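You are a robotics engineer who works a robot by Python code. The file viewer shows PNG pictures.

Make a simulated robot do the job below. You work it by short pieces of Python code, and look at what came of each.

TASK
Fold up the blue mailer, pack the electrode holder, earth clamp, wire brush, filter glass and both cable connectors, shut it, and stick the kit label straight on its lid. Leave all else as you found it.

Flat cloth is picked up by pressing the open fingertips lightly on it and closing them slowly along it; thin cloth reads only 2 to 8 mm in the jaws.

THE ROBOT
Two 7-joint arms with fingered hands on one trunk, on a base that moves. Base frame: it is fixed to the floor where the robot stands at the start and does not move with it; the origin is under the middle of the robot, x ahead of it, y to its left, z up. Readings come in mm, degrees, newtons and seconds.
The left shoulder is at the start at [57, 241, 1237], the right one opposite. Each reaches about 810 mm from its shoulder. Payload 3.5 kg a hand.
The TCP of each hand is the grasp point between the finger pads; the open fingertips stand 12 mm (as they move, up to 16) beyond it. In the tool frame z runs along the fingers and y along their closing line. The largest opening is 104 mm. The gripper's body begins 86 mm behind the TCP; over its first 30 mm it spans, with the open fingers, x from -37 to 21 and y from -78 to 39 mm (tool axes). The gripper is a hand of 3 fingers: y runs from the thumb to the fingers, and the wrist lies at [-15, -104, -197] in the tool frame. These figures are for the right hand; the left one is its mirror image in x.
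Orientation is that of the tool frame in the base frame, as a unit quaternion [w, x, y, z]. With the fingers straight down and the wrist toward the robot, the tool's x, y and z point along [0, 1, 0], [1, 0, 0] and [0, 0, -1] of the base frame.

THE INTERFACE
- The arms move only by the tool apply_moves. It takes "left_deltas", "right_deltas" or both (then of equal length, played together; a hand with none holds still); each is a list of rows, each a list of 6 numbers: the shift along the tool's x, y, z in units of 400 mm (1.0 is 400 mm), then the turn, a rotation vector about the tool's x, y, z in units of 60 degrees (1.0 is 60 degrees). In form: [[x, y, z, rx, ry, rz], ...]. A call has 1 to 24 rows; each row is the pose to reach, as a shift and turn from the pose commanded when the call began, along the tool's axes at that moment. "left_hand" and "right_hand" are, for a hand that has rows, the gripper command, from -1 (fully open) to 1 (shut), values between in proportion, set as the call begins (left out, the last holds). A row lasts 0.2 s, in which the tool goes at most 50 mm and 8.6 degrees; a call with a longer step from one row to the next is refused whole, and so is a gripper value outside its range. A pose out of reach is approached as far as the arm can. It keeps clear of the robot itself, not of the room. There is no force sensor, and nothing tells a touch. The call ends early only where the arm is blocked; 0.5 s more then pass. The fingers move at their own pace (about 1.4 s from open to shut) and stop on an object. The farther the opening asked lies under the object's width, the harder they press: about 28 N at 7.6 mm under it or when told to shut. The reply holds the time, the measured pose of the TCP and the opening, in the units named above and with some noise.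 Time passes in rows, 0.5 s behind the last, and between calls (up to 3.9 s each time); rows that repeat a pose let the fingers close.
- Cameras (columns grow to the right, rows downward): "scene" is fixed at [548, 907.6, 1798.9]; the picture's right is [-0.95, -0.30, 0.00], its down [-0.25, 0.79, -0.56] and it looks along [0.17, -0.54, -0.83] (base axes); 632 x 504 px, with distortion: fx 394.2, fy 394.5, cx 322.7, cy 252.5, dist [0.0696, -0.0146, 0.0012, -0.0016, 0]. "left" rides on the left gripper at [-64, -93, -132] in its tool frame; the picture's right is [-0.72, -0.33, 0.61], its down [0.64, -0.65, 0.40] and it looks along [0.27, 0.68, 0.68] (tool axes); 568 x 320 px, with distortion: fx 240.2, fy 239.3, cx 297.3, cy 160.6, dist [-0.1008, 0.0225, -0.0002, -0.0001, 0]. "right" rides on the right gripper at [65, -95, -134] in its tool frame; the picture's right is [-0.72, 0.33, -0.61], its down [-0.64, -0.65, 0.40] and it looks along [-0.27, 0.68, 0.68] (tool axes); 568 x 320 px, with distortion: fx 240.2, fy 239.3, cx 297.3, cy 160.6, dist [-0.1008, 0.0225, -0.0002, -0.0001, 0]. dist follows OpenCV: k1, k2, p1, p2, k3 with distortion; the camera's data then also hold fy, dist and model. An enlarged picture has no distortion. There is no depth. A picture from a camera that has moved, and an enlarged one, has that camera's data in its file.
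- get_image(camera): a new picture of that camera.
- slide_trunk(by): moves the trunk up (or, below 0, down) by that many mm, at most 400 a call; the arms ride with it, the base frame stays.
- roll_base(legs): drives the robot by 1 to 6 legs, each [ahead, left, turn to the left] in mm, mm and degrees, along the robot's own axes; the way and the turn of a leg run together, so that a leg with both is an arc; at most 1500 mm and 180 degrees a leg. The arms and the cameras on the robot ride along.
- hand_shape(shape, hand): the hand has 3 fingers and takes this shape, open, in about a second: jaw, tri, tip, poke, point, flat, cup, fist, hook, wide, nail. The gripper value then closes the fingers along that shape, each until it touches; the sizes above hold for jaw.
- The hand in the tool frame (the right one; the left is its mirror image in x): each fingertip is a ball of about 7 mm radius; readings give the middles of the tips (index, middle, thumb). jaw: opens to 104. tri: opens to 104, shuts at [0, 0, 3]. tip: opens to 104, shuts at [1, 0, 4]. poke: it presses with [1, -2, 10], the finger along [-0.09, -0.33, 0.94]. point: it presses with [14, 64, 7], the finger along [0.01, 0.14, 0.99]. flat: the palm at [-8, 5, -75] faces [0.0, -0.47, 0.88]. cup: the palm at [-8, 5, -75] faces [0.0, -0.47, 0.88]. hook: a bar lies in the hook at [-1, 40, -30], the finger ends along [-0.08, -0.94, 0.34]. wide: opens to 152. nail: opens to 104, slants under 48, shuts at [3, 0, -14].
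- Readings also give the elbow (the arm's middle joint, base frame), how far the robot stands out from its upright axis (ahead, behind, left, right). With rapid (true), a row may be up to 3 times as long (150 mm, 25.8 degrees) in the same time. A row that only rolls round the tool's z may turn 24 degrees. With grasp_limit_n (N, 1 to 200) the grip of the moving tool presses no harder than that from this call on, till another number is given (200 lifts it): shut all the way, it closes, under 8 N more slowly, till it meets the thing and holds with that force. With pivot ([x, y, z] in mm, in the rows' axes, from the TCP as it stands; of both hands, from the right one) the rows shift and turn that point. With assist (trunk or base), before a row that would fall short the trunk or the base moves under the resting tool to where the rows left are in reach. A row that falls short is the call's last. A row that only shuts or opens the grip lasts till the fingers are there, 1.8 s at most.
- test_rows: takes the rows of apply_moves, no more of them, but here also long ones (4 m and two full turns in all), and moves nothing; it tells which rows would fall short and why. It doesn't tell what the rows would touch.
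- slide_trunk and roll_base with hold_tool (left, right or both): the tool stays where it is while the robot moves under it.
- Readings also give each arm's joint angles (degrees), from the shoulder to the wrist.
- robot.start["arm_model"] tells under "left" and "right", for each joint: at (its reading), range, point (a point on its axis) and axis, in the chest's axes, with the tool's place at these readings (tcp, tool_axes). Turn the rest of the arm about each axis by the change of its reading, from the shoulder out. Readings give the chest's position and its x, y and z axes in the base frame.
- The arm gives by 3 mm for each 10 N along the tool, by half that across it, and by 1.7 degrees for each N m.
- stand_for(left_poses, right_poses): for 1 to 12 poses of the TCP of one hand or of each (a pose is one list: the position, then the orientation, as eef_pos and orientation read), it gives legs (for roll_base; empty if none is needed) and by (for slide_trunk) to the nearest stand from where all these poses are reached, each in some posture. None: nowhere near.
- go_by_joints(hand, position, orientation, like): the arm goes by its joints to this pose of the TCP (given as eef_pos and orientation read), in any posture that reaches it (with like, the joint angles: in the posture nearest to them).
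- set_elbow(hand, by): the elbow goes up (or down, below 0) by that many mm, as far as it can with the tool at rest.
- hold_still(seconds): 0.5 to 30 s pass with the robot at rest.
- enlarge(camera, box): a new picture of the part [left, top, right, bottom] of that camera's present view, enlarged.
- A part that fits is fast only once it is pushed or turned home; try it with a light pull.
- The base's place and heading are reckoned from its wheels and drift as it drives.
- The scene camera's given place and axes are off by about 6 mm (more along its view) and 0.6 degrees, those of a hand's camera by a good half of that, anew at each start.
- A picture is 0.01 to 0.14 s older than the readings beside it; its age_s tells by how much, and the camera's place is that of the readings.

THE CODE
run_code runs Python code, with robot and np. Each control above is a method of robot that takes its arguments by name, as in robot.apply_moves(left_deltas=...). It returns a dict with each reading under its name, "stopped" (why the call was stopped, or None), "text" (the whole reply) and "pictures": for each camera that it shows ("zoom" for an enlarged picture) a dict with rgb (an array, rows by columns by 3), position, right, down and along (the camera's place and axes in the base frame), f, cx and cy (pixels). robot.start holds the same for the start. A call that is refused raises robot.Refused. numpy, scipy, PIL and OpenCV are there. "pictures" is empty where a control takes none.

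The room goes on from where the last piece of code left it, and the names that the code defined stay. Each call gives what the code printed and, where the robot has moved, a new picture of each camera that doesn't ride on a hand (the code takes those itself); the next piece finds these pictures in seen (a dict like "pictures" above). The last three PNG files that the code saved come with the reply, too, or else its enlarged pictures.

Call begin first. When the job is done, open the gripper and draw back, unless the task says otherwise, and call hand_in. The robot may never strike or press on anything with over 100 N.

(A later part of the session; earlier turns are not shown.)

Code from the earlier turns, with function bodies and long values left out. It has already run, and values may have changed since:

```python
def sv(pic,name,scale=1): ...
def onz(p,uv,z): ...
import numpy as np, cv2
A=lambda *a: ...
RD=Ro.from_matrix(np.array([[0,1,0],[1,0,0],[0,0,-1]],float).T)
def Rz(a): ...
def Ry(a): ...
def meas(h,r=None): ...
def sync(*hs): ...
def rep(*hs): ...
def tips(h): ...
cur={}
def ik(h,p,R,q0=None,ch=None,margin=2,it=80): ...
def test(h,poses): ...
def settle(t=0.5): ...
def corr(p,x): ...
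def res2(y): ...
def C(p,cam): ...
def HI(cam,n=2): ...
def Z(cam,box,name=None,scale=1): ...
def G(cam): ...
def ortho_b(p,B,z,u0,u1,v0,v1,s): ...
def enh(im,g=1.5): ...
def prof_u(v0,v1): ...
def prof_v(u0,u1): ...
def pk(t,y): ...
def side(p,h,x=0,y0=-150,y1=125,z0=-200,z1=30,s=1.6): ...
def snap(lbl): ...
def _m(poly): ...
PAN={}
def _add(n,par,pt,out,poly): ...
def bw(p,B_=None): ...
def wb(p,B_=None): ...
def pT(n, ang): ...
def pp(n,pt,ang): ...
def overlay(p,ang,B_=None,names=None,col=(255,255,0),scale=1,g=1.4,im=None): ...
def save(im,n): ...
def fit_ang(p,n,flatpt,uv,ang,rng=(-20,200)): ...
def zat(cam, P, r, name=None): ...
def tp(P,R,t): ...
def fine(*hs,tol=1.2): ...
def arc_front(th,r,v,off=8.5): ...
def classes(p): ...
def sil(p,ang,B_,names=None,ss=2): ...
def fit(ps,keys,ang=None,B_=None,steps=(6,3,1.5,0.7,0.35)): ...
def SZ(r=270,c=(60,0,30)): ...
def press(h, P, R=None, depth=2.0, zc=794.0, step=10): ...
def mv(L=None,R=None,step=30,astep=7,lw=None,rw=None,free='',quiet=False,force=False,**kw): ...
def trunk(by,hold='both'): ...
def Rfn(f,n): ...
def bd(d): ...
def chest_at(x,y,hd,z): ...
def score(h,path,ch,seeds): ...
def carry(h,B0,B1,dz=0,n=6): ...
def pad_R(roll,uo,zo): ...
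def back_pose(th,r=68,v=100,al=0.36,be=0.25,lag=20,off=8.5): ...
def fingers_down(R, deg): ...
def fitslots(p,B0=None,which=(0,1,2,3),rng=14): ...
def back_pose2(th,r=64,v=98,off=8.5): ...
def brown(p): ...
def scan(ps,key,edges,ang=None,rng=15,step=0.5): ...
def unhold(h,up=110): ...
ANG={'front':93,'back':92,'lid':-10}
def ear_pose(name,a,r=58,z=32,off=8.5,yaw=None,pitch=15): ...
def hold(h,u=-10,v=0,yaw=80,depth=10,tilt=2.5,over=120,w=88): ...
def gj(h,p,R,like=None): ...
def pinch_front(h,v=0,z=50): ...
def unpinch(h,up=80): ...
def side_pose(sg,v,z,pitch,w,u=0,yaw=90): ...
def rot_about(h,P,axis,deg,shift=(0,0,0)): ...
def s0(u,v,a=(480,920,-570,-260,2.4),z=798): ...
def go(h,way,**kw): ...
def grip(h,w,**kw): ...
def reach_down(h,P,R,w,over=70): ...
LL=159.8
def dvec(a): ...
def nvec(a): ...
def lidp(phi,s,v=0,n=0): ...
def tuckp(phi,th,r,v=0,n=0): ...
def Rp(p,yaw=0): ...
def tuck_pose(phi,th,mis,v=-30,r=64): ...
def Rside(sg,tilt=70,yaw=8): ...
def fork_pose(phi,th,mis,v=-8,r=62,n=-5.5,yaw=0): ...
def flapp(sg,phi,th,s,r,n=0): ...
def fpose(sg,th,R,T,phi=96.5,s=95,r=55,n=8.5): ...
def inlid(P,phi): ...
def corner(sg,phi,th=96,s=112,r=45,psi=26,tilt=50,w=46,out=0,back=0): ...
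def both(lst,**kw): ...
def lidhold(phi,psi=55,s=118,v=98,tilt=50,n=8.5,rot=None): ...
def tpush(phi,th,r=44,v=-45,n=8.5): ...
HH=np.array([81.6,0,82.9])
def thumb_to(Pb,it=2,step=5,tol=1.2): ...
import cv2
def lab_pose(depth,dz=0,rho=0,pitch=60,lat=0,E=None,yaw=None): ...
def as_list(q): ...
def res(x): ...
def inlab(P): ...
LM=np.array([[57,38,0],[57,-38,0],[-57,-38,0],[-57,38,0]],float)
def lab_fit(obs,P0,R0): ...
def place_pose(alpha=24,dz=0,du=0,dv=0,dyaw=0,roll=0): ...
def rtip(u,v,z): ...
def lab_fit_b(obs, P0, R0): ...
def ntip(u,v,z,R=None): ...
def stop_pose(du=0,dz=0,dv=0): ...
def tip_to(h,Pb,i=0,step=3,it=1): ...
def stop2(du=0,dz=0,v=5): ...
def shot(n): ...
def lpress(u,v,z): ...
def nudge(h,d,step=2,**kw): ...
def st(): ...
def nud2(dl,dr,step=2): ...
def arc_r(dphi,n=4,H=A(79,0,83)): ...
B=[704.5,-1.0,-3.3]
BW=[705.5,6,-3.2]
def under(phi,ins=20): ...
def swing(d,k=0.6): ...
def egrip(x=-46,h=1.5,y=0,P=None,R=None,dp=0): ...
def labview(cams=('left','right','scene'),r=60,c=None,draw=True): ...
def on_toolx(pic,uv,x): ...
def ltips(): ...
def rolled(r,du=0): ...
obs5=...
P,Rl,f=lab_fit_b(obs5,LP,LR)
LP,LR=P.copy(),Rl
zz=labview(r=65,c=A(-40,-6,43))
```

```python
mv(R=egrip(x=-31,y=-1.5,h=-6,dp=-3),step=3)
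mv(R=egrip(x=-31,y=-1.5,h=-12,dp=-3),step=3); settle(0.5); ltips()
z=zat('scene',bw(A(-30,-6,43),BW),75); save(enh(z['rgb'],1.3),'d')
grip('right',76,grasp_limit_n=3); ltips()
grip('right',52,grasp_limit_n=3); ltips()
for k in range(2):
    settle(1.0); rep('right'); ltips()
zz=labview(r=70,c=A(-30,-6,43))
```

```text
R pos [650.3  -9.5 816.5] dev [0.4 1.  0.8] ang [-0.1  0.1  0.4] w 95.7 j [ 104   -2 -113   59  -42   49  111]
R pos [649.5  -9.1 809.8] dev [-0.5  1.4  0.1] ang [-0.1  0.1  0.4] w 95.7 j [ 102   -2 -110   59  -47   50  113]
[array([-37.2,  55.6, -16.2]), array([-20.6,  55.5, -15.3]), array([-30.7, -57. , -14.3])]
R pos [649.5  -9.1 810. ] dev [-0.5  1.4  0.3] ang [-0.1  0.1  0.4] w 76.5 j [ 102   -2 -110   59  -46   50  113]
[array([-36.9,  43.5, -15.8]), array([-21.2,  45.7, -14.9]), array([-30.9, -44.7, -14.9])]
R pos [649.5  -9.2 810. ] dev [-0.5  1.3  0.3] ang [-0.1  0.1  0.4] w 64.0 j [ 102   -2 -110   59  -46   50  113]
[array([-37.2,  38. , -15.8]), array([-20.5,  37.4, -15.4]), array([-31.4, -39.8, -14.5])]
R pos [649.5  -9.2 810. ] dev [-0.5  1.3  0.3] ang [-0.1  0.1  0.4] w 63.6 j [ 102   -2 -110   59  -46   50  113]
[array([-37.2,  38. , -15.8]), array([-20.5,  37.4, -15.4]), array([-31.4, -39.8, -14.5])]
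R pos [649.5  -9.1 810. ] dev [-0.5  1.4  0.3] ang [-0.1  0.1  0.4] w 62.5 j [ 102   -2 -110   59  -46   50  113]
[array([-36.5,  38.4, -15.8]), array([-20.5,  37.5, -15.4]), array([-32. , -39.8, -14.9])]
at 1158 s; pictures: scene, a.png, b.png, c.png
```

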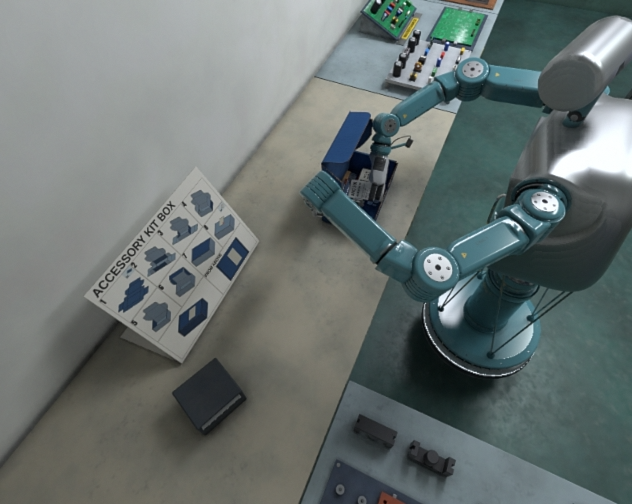

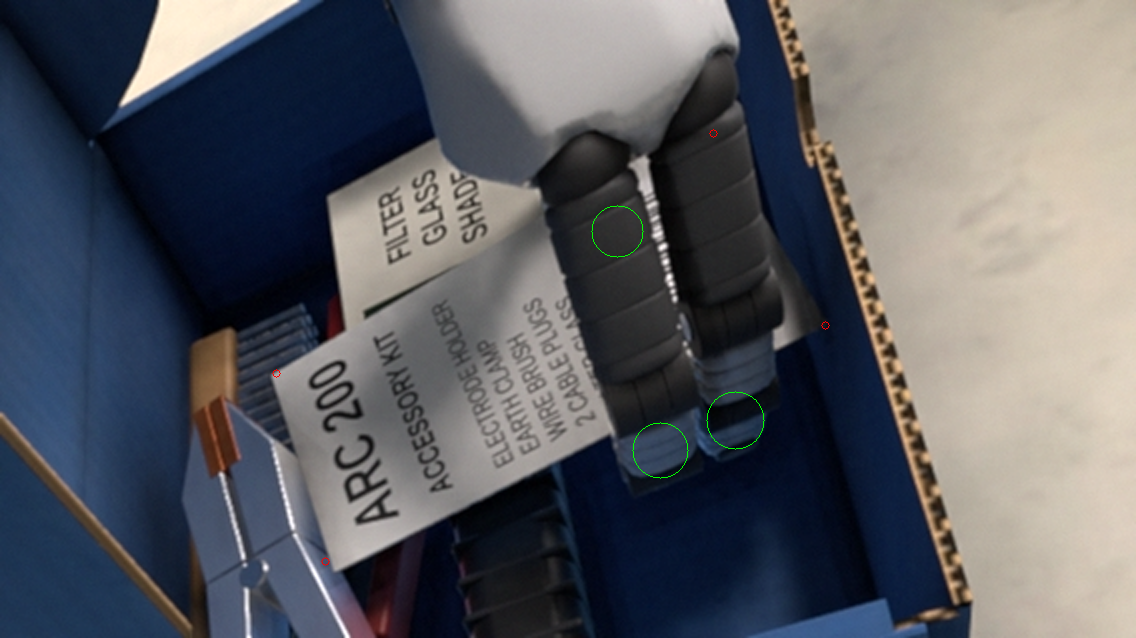

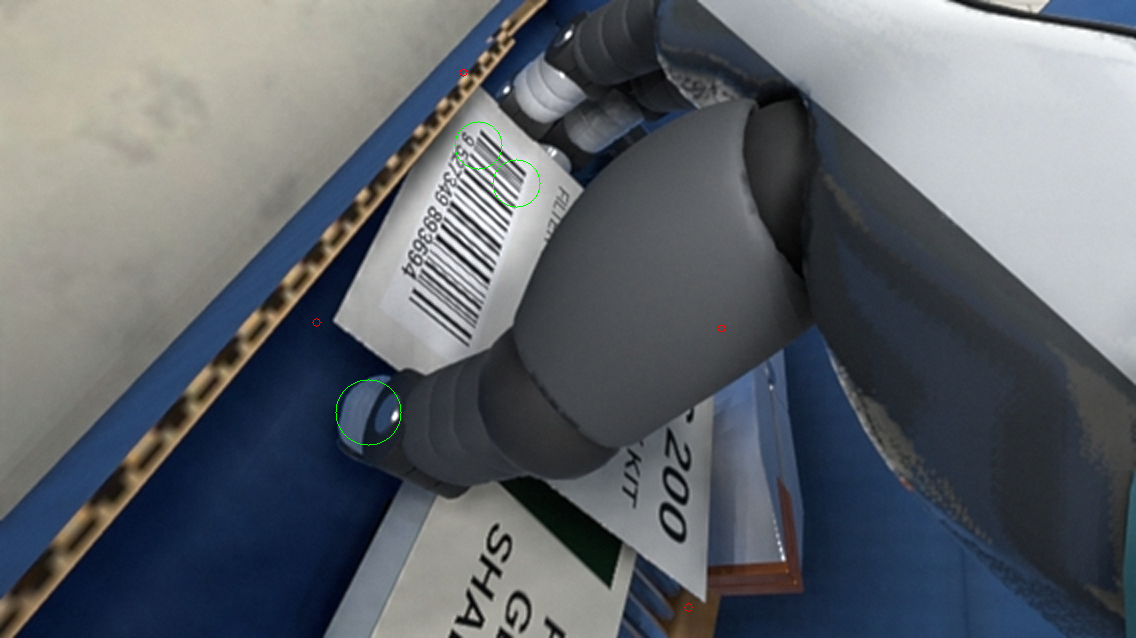

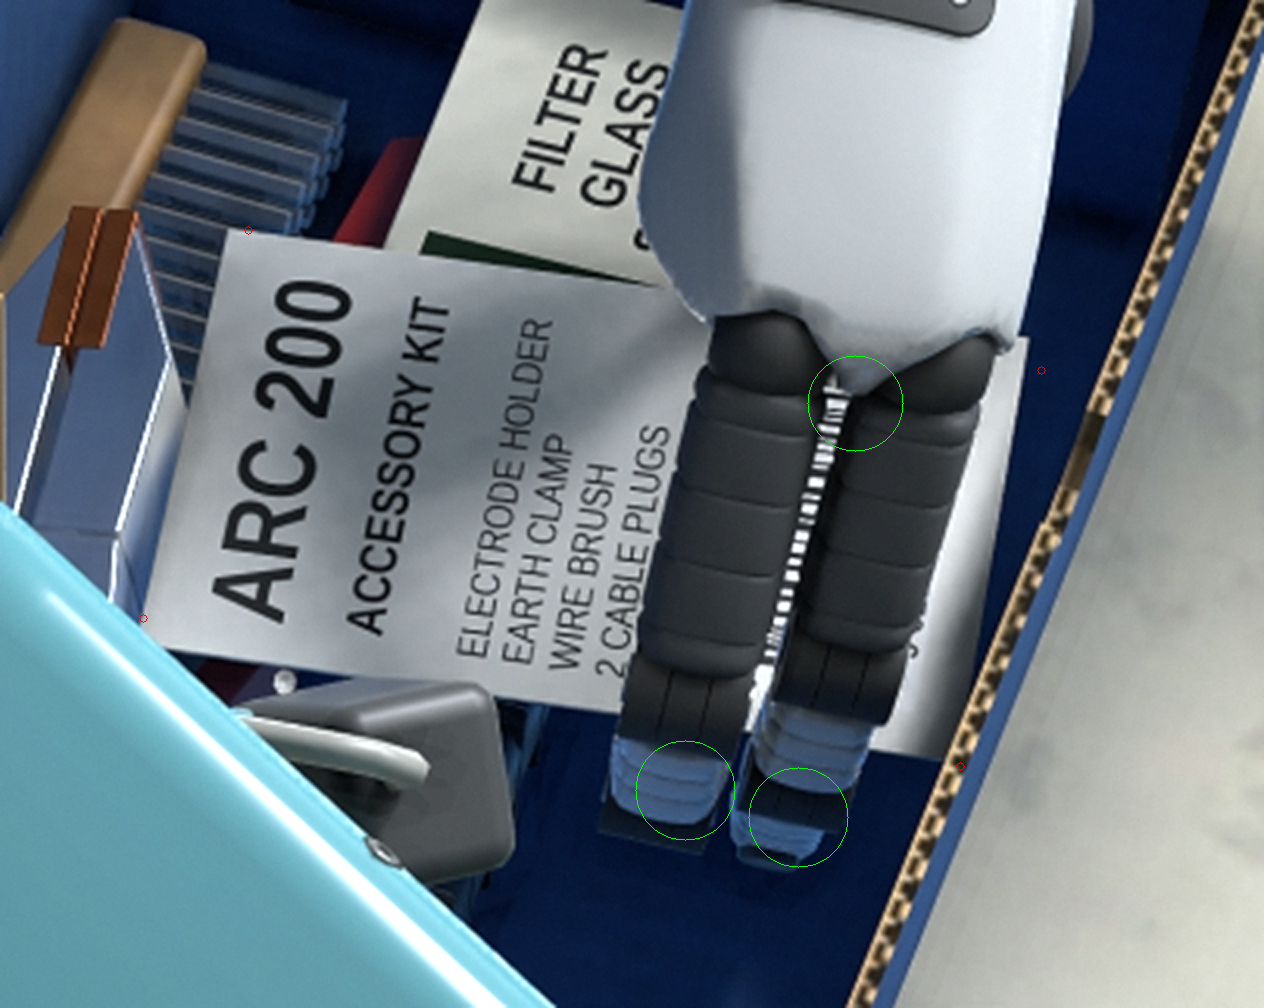

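```python
nudge('right',(0,0,10),step=3)
nudge('right',(0,0,18),step=5); rep('right')
LP=LP+A(0,0,28)
zz=labview(r=70,c=A(-30,-6,70))
```

```text
right tips [array([-64.1,  26.4,  36.3])] dev [-0.1  1.6  0.8]
right tips [array([-63.4,  24.4,  52.1])] dev [ 1.6 -0.4 -1.2]
R pos [651.6 -10.9 836.5] dev [ 1.6 -0.4 -1.2] ang [-0.1  0.1  0.4] w 62.5 j [ 105   -1 -109   61  -46   51  114]
at 1160 s; pictures: scene, a.png, b.png, c.png
```

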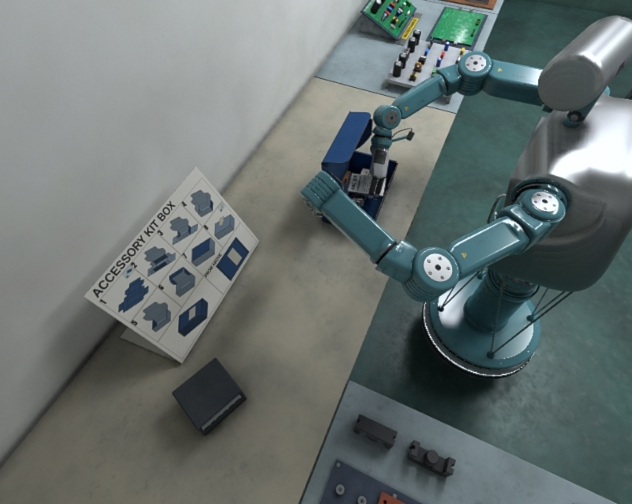

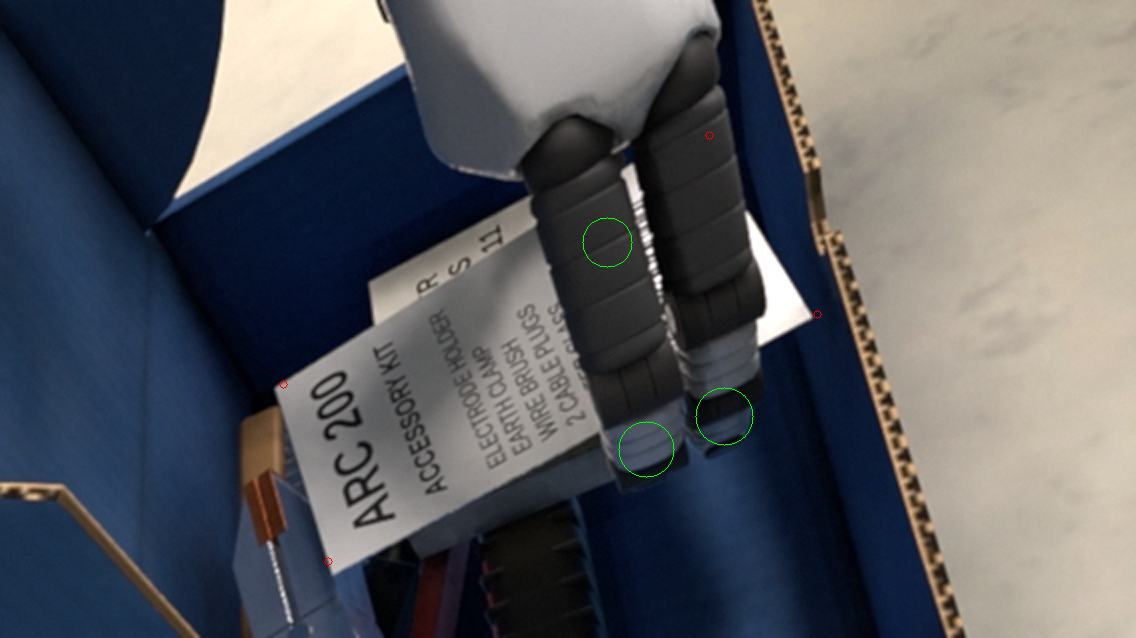

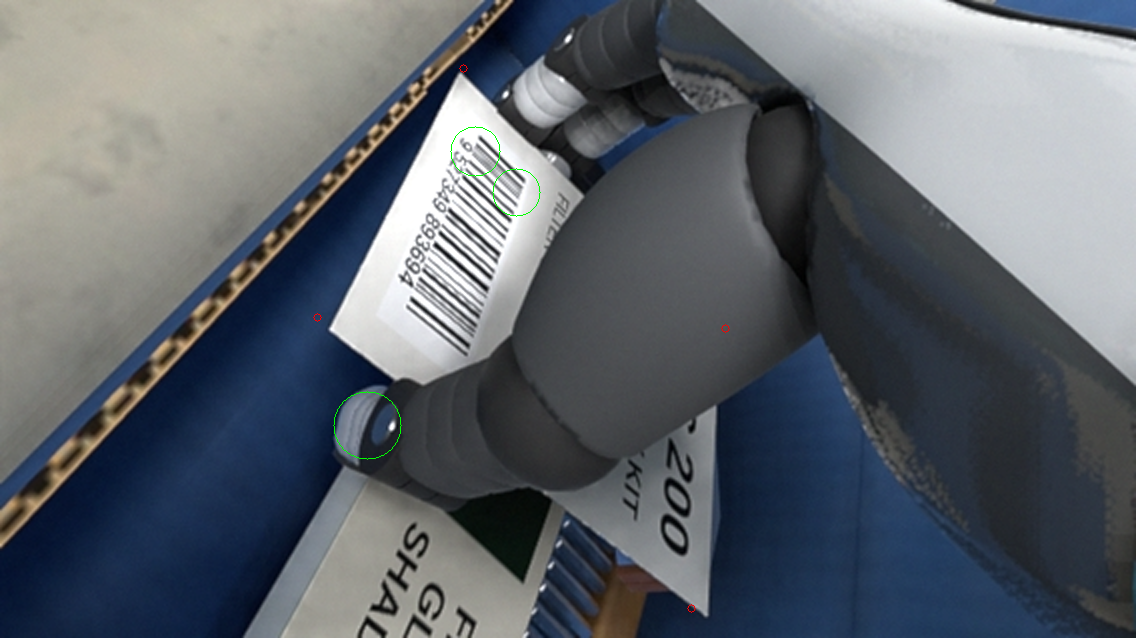

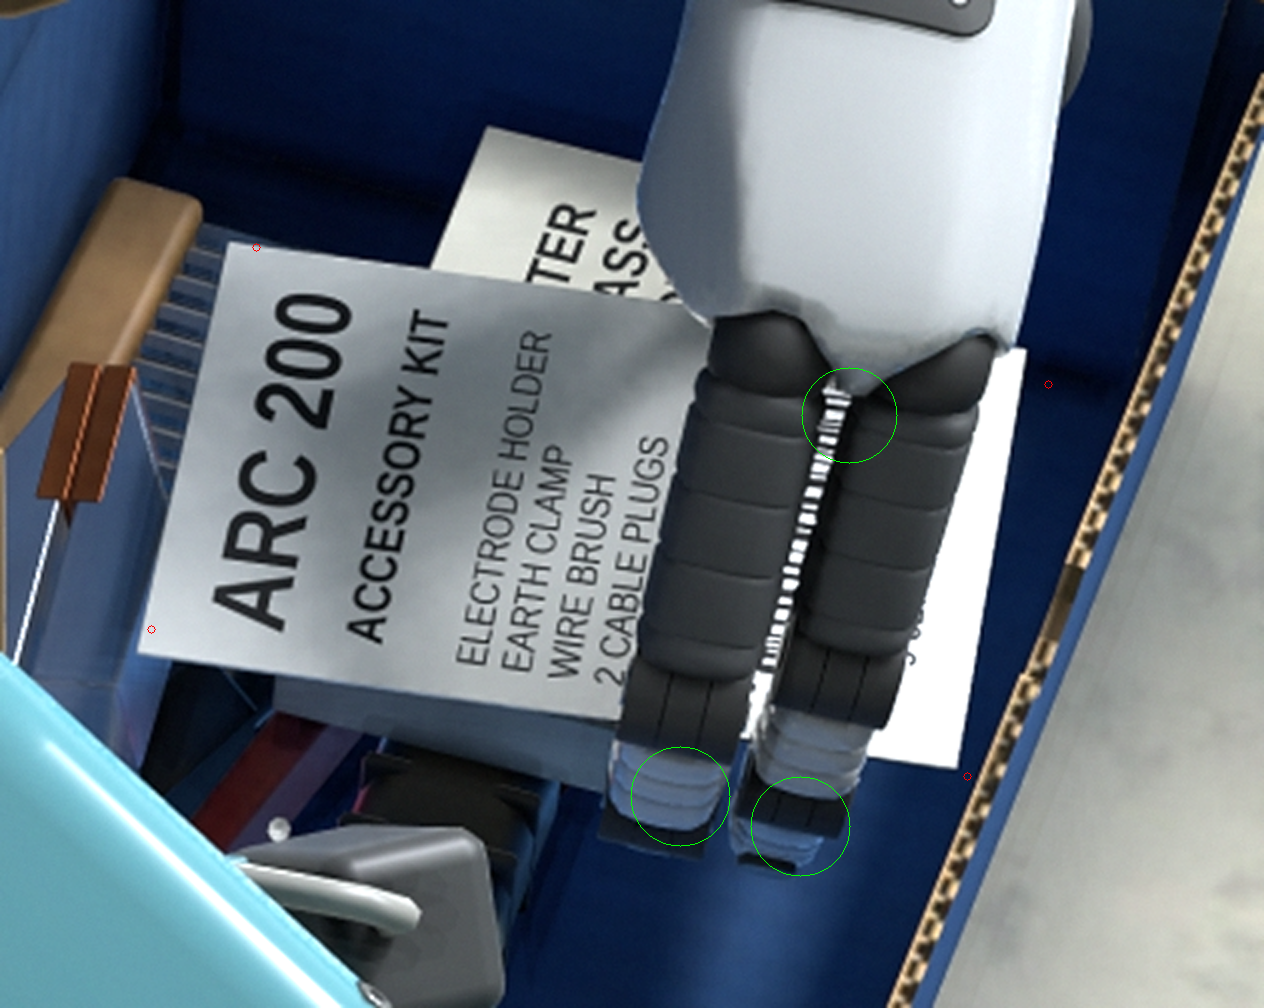

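```python
ref0=G('right')
sync('right'); p,R=cur['right']
way=[(p+bd(A(0,0,30)),R),(p+bd(A(-8,0,55)),R),(p+bd(A(-50,0,58)),R),(p+bd(A(-55,-250,58)),R)]
print(test('right',way+[(p+bd(A(-55,-250,-35)),R)]))
mv(R=way,step=12)
mv(R=(p+bd(A(-55,-250,-35)),R),step=12)
r1=G('right')
save(np.vstack([ref0['rgb'],r1['rgb']]),'b')
z=zat('scene',bw(A(0,-100,80),BW),300); save(enh(z['rgb'],1.3),'a')
```

```text
every row is in reach
right fingertips at the last pose, as now bent (base frame): [[572.0, -219.0, 798.0], [589.0, -217.0, 799.0], [583.0, -296.0, 799.0]]
R pos [ 580. -254.  895.] dev [-2.3  3.3  0.5] ang [ 0.2 -0.1  0. ] w 60.7 j [ 114   42 -109   90  -45   63  104]
R pos [ 578.8 -257.   800.8] dev [-3.5  0.3 -0.7] ang [-0.   0.1  0. ] w 60.7 j [ 104   40 -111   86  -49   55   98]
at 1169 s; pictures: scene, b.png, a.png
```

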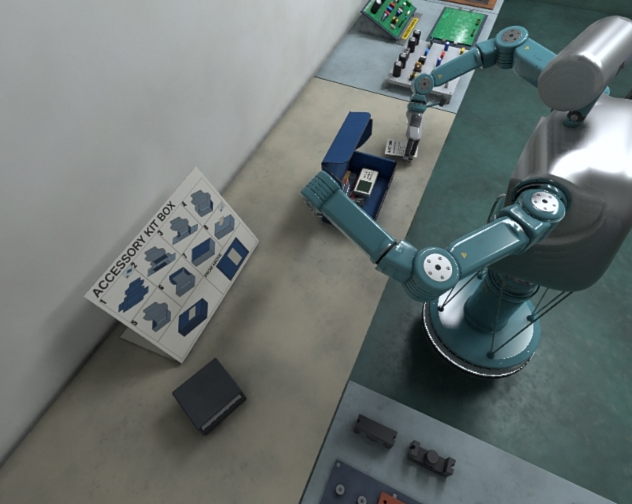

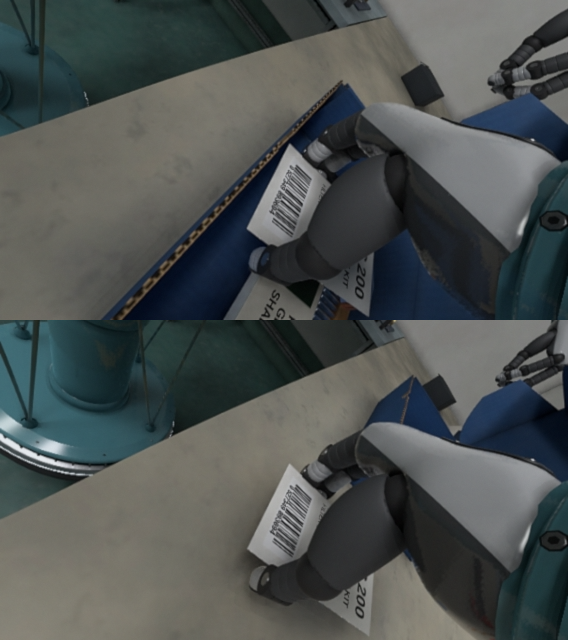

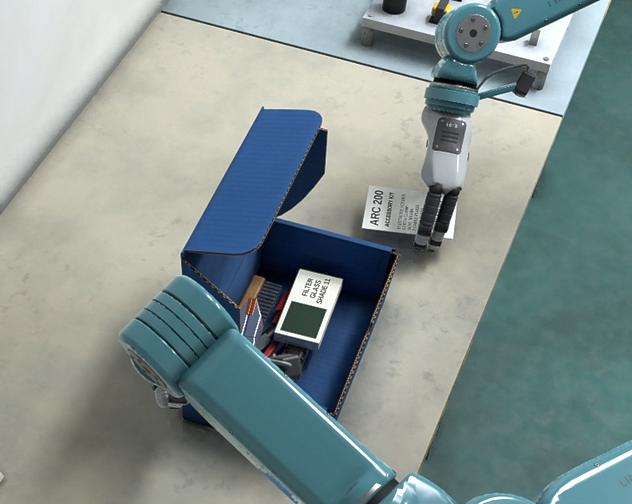

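```python
def rzoom():
    r=robot.enlarge(camera='right',box=[220,120,420,320]); return r['pictures']['zoom']['rgb']
g0=rzoom()
sync('left')
mv(L=(bw(A(-60,330,260)),Rz(B[2]-40)*RD),step=30)
settle(8)
g1=rzoom(); rep('right'); print([np.round(meas('right')[1].inv().apply(t-meas('right')[0]),1) for t in tips('right')])
save(np.hstack([enh(g0,1.4),enh(g1,1.4)]),'b')
zs=zat('scene',bw(A(0,0,100),BW),200); save(overlay(zs,ANG,BW,scale=2,g=1.5),'a')
```

```text
L pos [ 663.3  333.  1040.1] dev [-0.3  1.1  0.1] ang [-0.1 -0.  -0. ] w 0.0 j [110  91 -71 104 106 -79 -13]
R pos [ 579.  -256.9  801.3] dev [-3.3  0.4 -0.2] ang [0.1 0.  0.1] w 60.5 j [ 104   40 -111   86  -49   55   98]
[array([ 6.2, 38.5,  4. ]), array([-10.9,  37.5,   4.2]), array([  0.5, -39.2,   3.2])]
at 1179 s; pictures: scene, b.png, a.png
```

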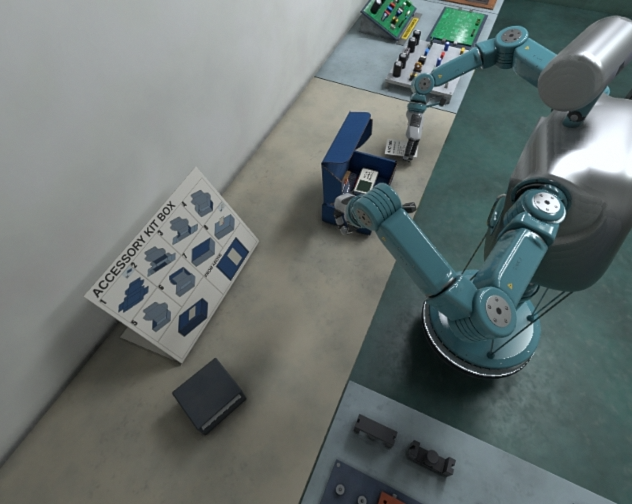

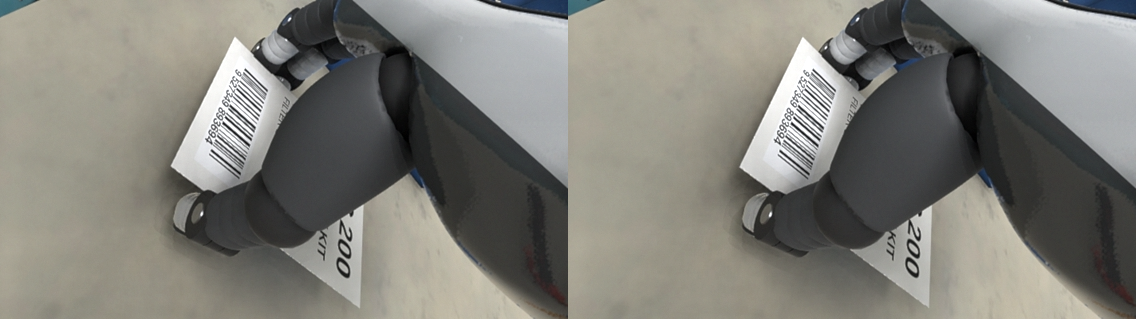

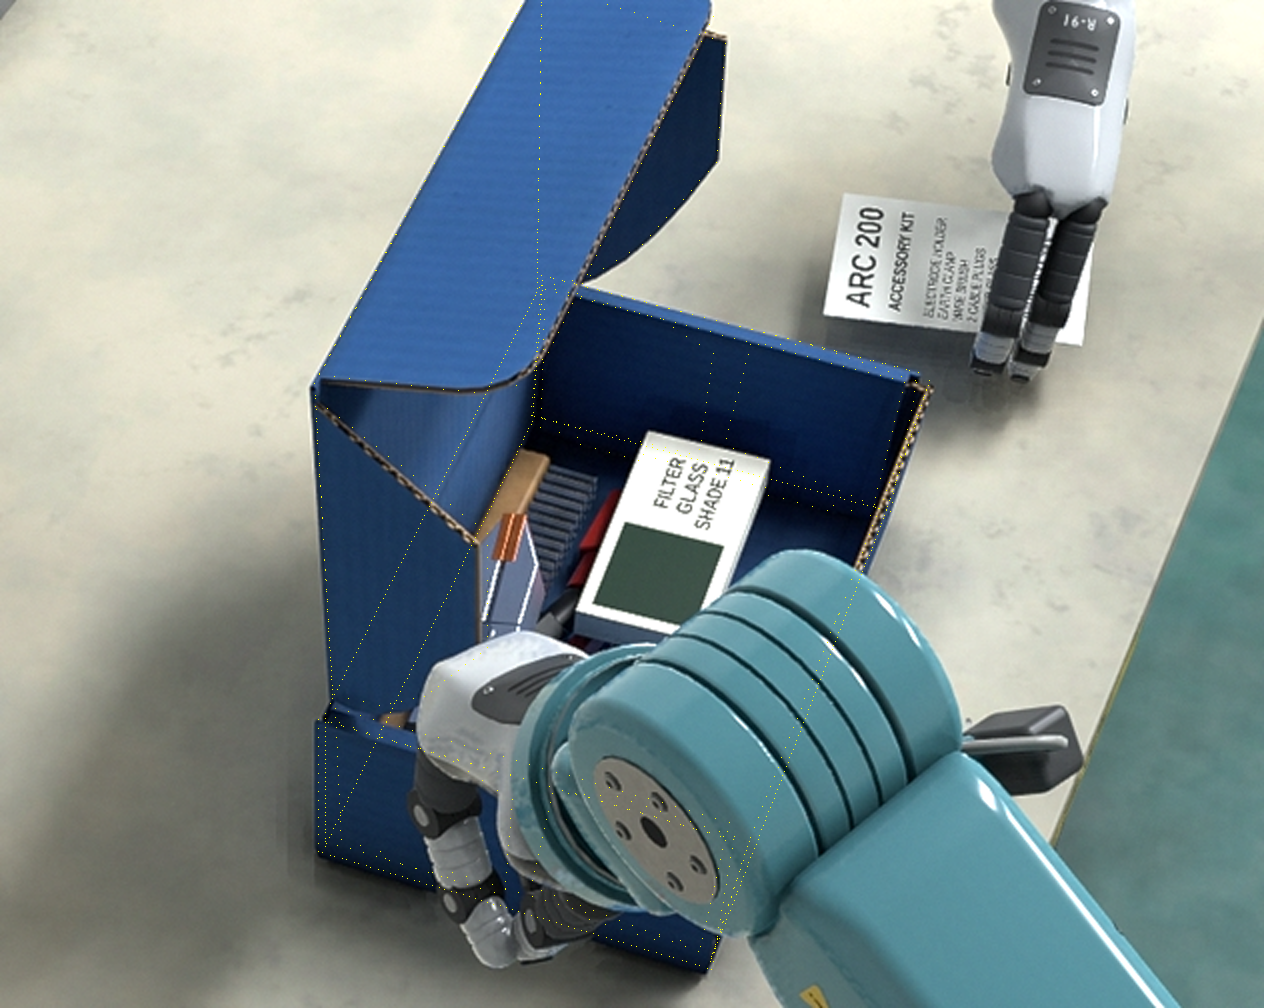

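```python
for k,v in PAN.items():
    if k in ('dl','dr','tuck','lid'): print(k,v)
print(HH,LL)
sv(G('left'),'b',2)
```

```text
lid {'par': 'back', 'pt': array([162.8,   0. ,   0. ]), 'out': array([1., 0., 0.]), 'poly': array([[ 162.8, -122.5,    0. ],
       [ 162.8,  122.5,    0. ],
       [ 322.6,  122.5,    0. ],
       [ 322.6, -122.5,    0. ]])}
tuck {'par': 'lid', 'pt': array([322.6,   0. ,   0. ]), 'out': array([1., 0., 0.]), 'poly': array([[ 322.6, -118. ,    0. ],
       [ 322.6,  118. ,    0. ],
       [ 380. ,  118. ,    0. ],
       [ 393. ,  112. ,    0. ],
       [ 398.5,   99. ,    0. ],
       [ 398.5,  -99. ,    0. ],
       [ 393. , -112. ,    0. ],
       [ 380. , -118. ,    0. ]])}
dl {'par': 'lid', 'pt': array([  0. , 122.5,   0. ]), 'out': array([0., 1., 0.]), 'poly': array([[165. , 122.5,   0. ],
       [172.6, 145. ,   0. ],
       [190.3, 166. ,   0. ],
       [233.3, 194.5,   0. ],
       [290.3, 194.5,   0. ],
       [315.6, 122.5,   0. ]])}
dr {'par': 'lid', 'pt': array([   0. , -122.5,    0. ]), 'out': array([ 0., -1.,  0.]), 'poly': array([[ 165. , -122.5,    0. ],
       [ 172.6, -145. ,    0. ],
       [ 190.3, -166. ,    0. ],
       [ 233.3, -194.5,    0. ],
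       [ 290.3, -194.5,    0. ],
       [ 315.6, -122.5,    0. ]])}
[81.6  0.  82.9] 159.8
at 1179 s; pictures: b.png
```

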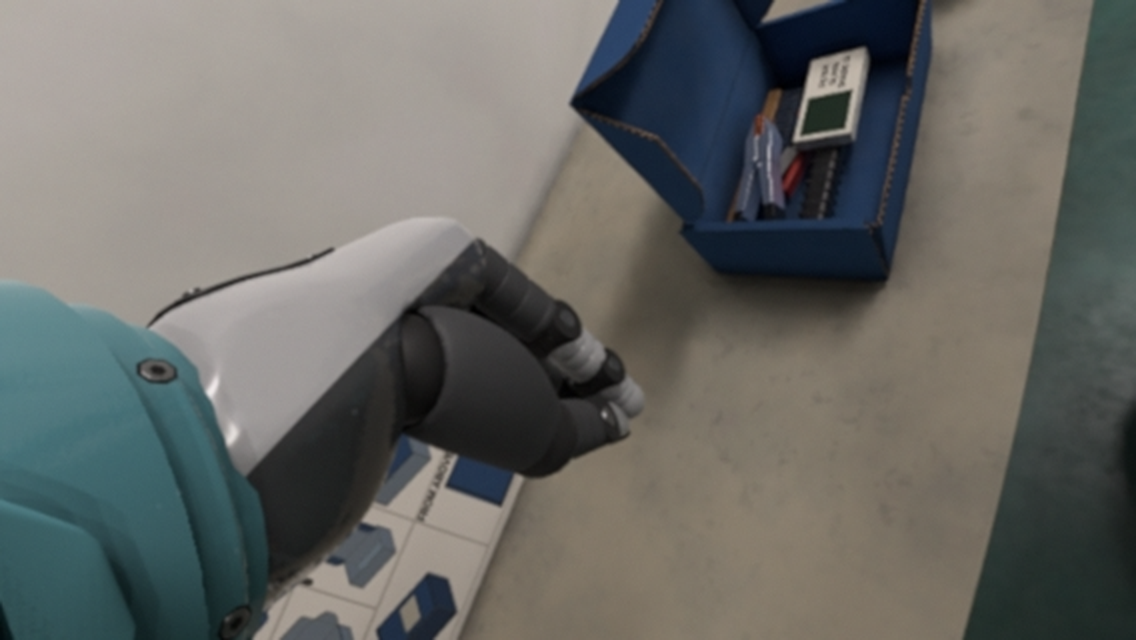

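```python
qL=np.array([110,91,-71,104,106,-79,-13.])
for phi in (93,80,70,60,45,32):
    p,R=corner(1,phi); q,e=ik('left',p,R,qL); print(phi,np.round(p),np.round(q),round(e,1),'wrist',np.round(wb(p+R.apply([15,-104,-197]))),'cam',np.round(wb(p+R.apply([-64,-93,-132]))))
print(test('left',[corner(1,93,out=40,back=25),corner(1,93),corner(1,70),corner(1,50),corner(1,32)]))
RK=Rz(B[2]-4)*Ry(-3)*Rz(90)*RD
def knuck(v,u=-12,z=152): return tp(bw(A(u,v,z)),RK,A(-12,59,-25))
print(test('right',[knuck(-190),knuck(-118)]))
for phi in (72,66,58,50): print(phi,[np.round(flapp(-1,phi,90,s,r))[[0,2]] for s,r in ((70,72),(127,72),(153,0),(27,43))])
```

```text
93 [781. 110. 985.] [ 93.  61. -77.  80. 132. -47.  -5.] 0.1 wrist [ 24. 305. 313.] cam [-13. 209. 325.]
80 [755. 111. 977.] [ 91.  68. -79.  92. 133. -36. -11.] 0.0 wrist [-16. 305. 298.] cam [-55. 209. 304.]
70 [737. 112. 967.] [ 89.  73. -81. 100. 136. -27. -18.] 0.3 wrist [-45. 305. 281.] cam [-84. 209. 283.]
60 [721. 113. 954.] [ 86.  76. -82. 106. 143. -20. -32.] 0.0 wrist [-71. 305. 260.] cam [-110.  209.  257.]
45 [700. 114. 932.] [ 51.  78. -53. 113. 162. -13. -68.] 0.2 wrist [-109.  305.  217.] cam [-146.  209.  206.]
32 [687. 115. 909.] [ 16.  68. -19. 114. 161. -15. -88.] 0.2 wrist [-134.  305.  170.] cam [-168.  209.  151.]
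every row is in reach
left fingertips at the last pose, as now bent (base frame): [[682.0, 108.0, 908.0], [698.0, 118.0, 905.0], [688.0, 115.0, 906.0]]
every row is in reach
right fingertips at the last pose, as now bent (base frame): [[665.0, -136.0, 903.0], [682.0, -138.0, 904.0], [661.0, -213.0, 905.0]]
72 [array([ -9., 127.]), array([-26., 181.]), array([ 34., 228.]), array([32., 95.])]
66 [array([-13., 118.]), array([-36., 170.]), array([ 19., 223.]), array([31., 90.])]
58 [array([-17., 104.]), array([-47., 152.]), array([  1., 213.]), array([31., 83.])]
50 [array([-19.,  90.]), array([-55., 134.]), array([-17., 200.]), array([31., 76.])]
at 1179 s; pictures: scene
```

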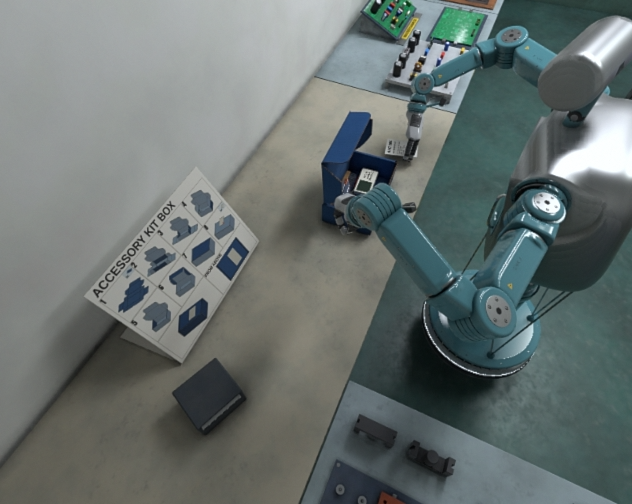

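```python
sync('left')
mv(L=corner(1,93,th=76,out=60,back=22),step=25,lw=46)
mv(L=corner(1,93,th=76,out=10,back=12),step=10)
print([np.round(inlid(t,93),1) for t in tips('left')] if False else [np.round(wb(t),1) for t in tips('left')])
zs=zat('scene',bw(A(40,60,150),BW),170); save(enh(zs['rgb'],1.5),'a'); sv(G('left'),'b',2)
```

```text
L pos [811.3 178.5 983.3] dev [ 0.2 -4.8 -0.1] ang [-0.  -0.1  0. ] w 45.0 j [ 93  59 -75  61 139 -60 -18]
L pos [799.  131.7 980.4] dev [ 0.8 -2.2 -3.5] ang [-0.1  0.1  0.3] w 45.0 j [ 92  59 -77  72 136 -51 -11]
[array([109.8, 118.4, 207.2]), array([117.1, 128. , 195.5]), array([ 59. , 149.2, 193.1])]
at 1183 s; pictures: scene, a.png, b.png
```

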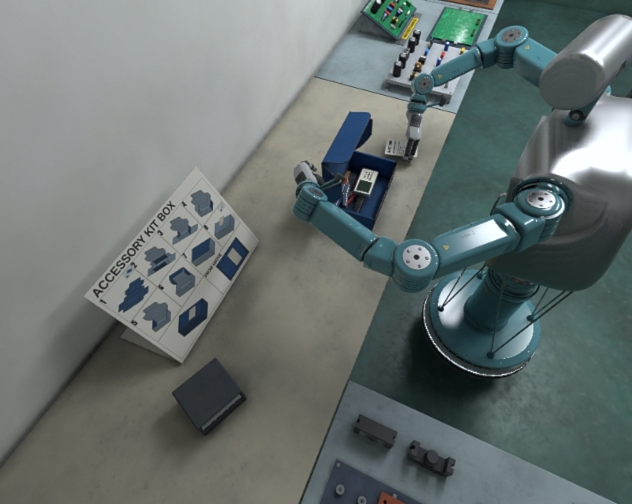

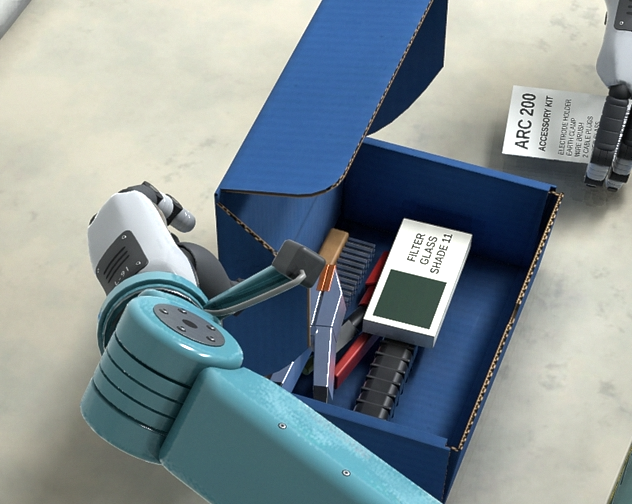

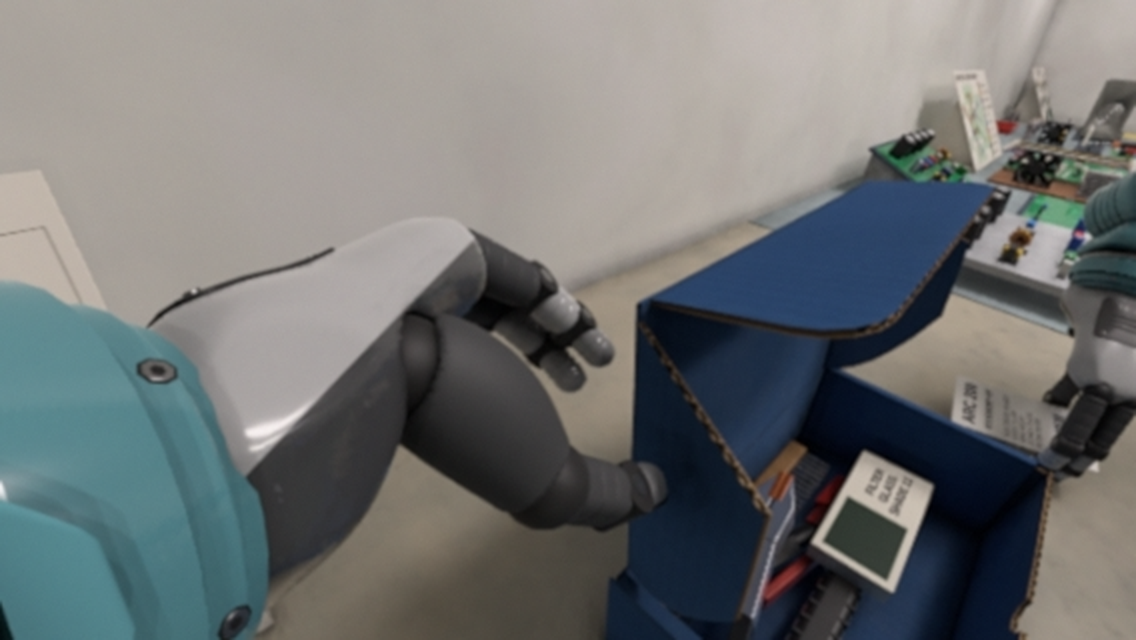

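```python
mv(L=[corner(1,93,th=86,back=8),corner(1,93,th=96)],step=5)
mv(L=[corner(1,p) for p in (88,83,78,74)],step=6)
print([np.round(wb(t),1) for t in tips('left')])
zs=zat('scene',bw(A(0,0,130),BW),200); 
ang=dict(ANG); ang.update(lid=16,tuck=82,dl=95,dr=75)
a3,_=fit([zs],['lid','dr'],ang,BW); print(a3['lid'],a3['dr'])
save(overlay(zs,a3,BW,scale=2,g=1.5),'a'); sv(G('left'),'b',2)
```

```text
L pos [783.4 108.1 983.7] dev [ 2.6 -1.4 -1.1] ang [-0.1  0.   0.1] w 46.7 j [ 93  60 -78  79 133 -46  -6]
L pos [743.7 112.6 970.9] dev [ 0.   0.9 -0.2] ang [ 0.1  0.  -0.1] w 46.9 j [ 85  70 -75  97 132 -32 -13]
[array([ 55.3,  94.9, 203.1]), array([ 63.3, 105.6, 192.3]), array([  6.9, 126.6, 177.1])]
14.5 75.0
at 1187 s; pictures: scene, a.png, b.png
```

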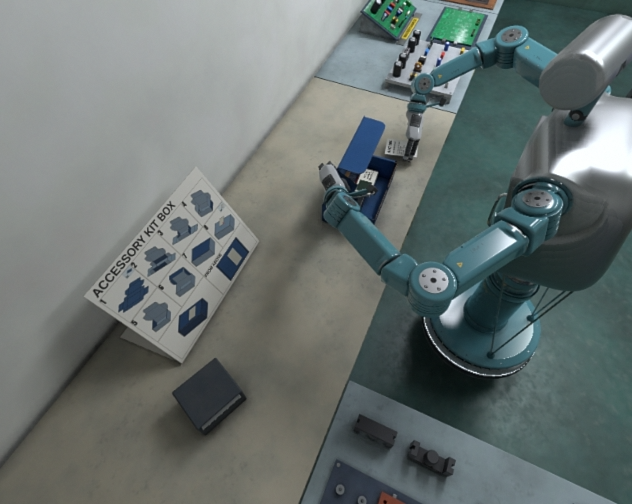

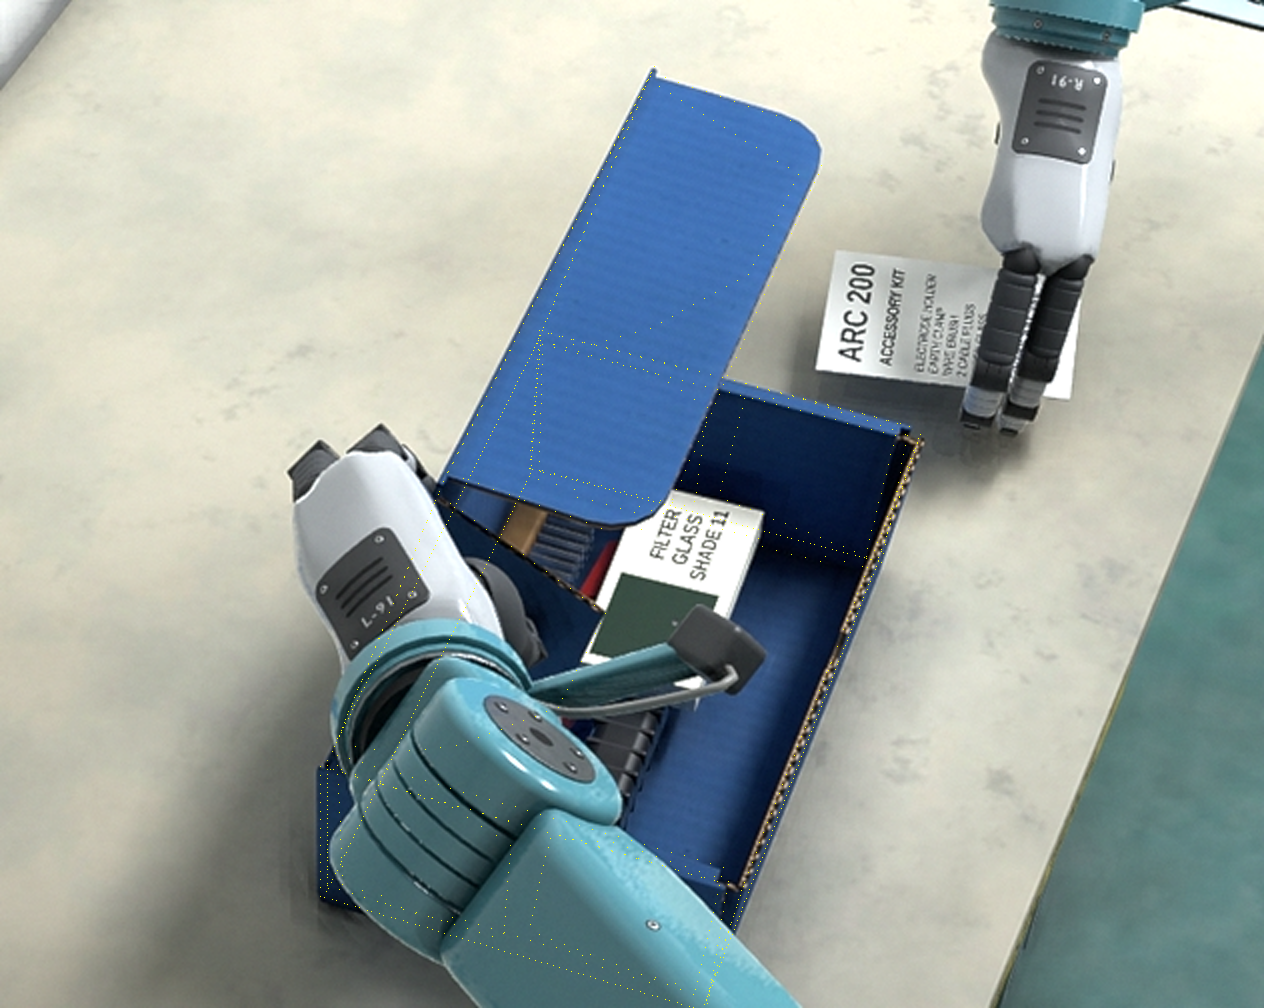

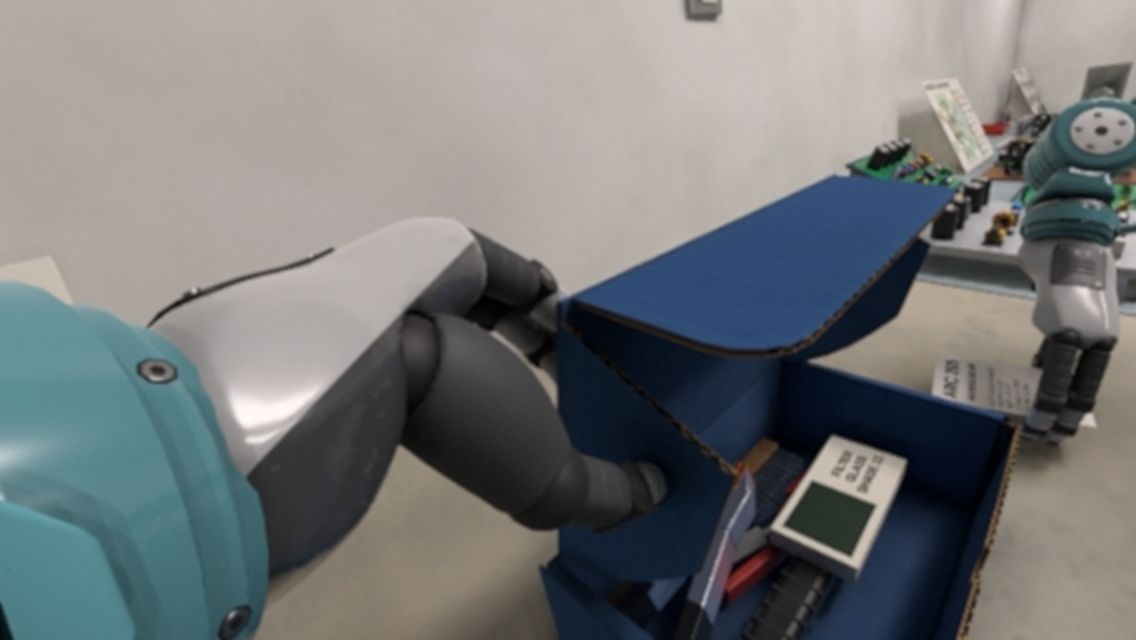

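```python
sync('right'); p,R=cur['right']
mv(R=[(p+A(0,0,60),R),knuck(-190,-3,148)],step=14)
mv(R=knuck(-146,-3,148),step=8)
def kview():
    zl=zat('left',bw(A(0,-130,140)),110); save(cv2.resize(np.array(enh(zl['rgb'],1.8)),None,fx=2,fy=2,interpolation=cv2.INTER_CUBIC),'a')
    Rc=G('right'); save(cv2.resize(np.array(enh(Rc['rgb'],1.5)),None,fx=2,fy=2,interpolation=cv2.INTER_CUBIC),'b'); return zl,Rc
zl,Rc=kview()
```

```text
R pos [ 674.1 -247.8  902.7] dev [ 1.6 -0.1  0.3] ang [-0.   0.  -0.3] w 60.5 j [ 110   28 -106   64  -44   64  107]
R pos [ 676.3 -204.1  903.4] dev [ 1.3 -0.3  1. ] ang [-0.2 -0.2 -0.4] w 60.1 j [ 112   24 -109   67  -43   60  111]
at 1192 s; pictures: scene, a.png, b.png
```

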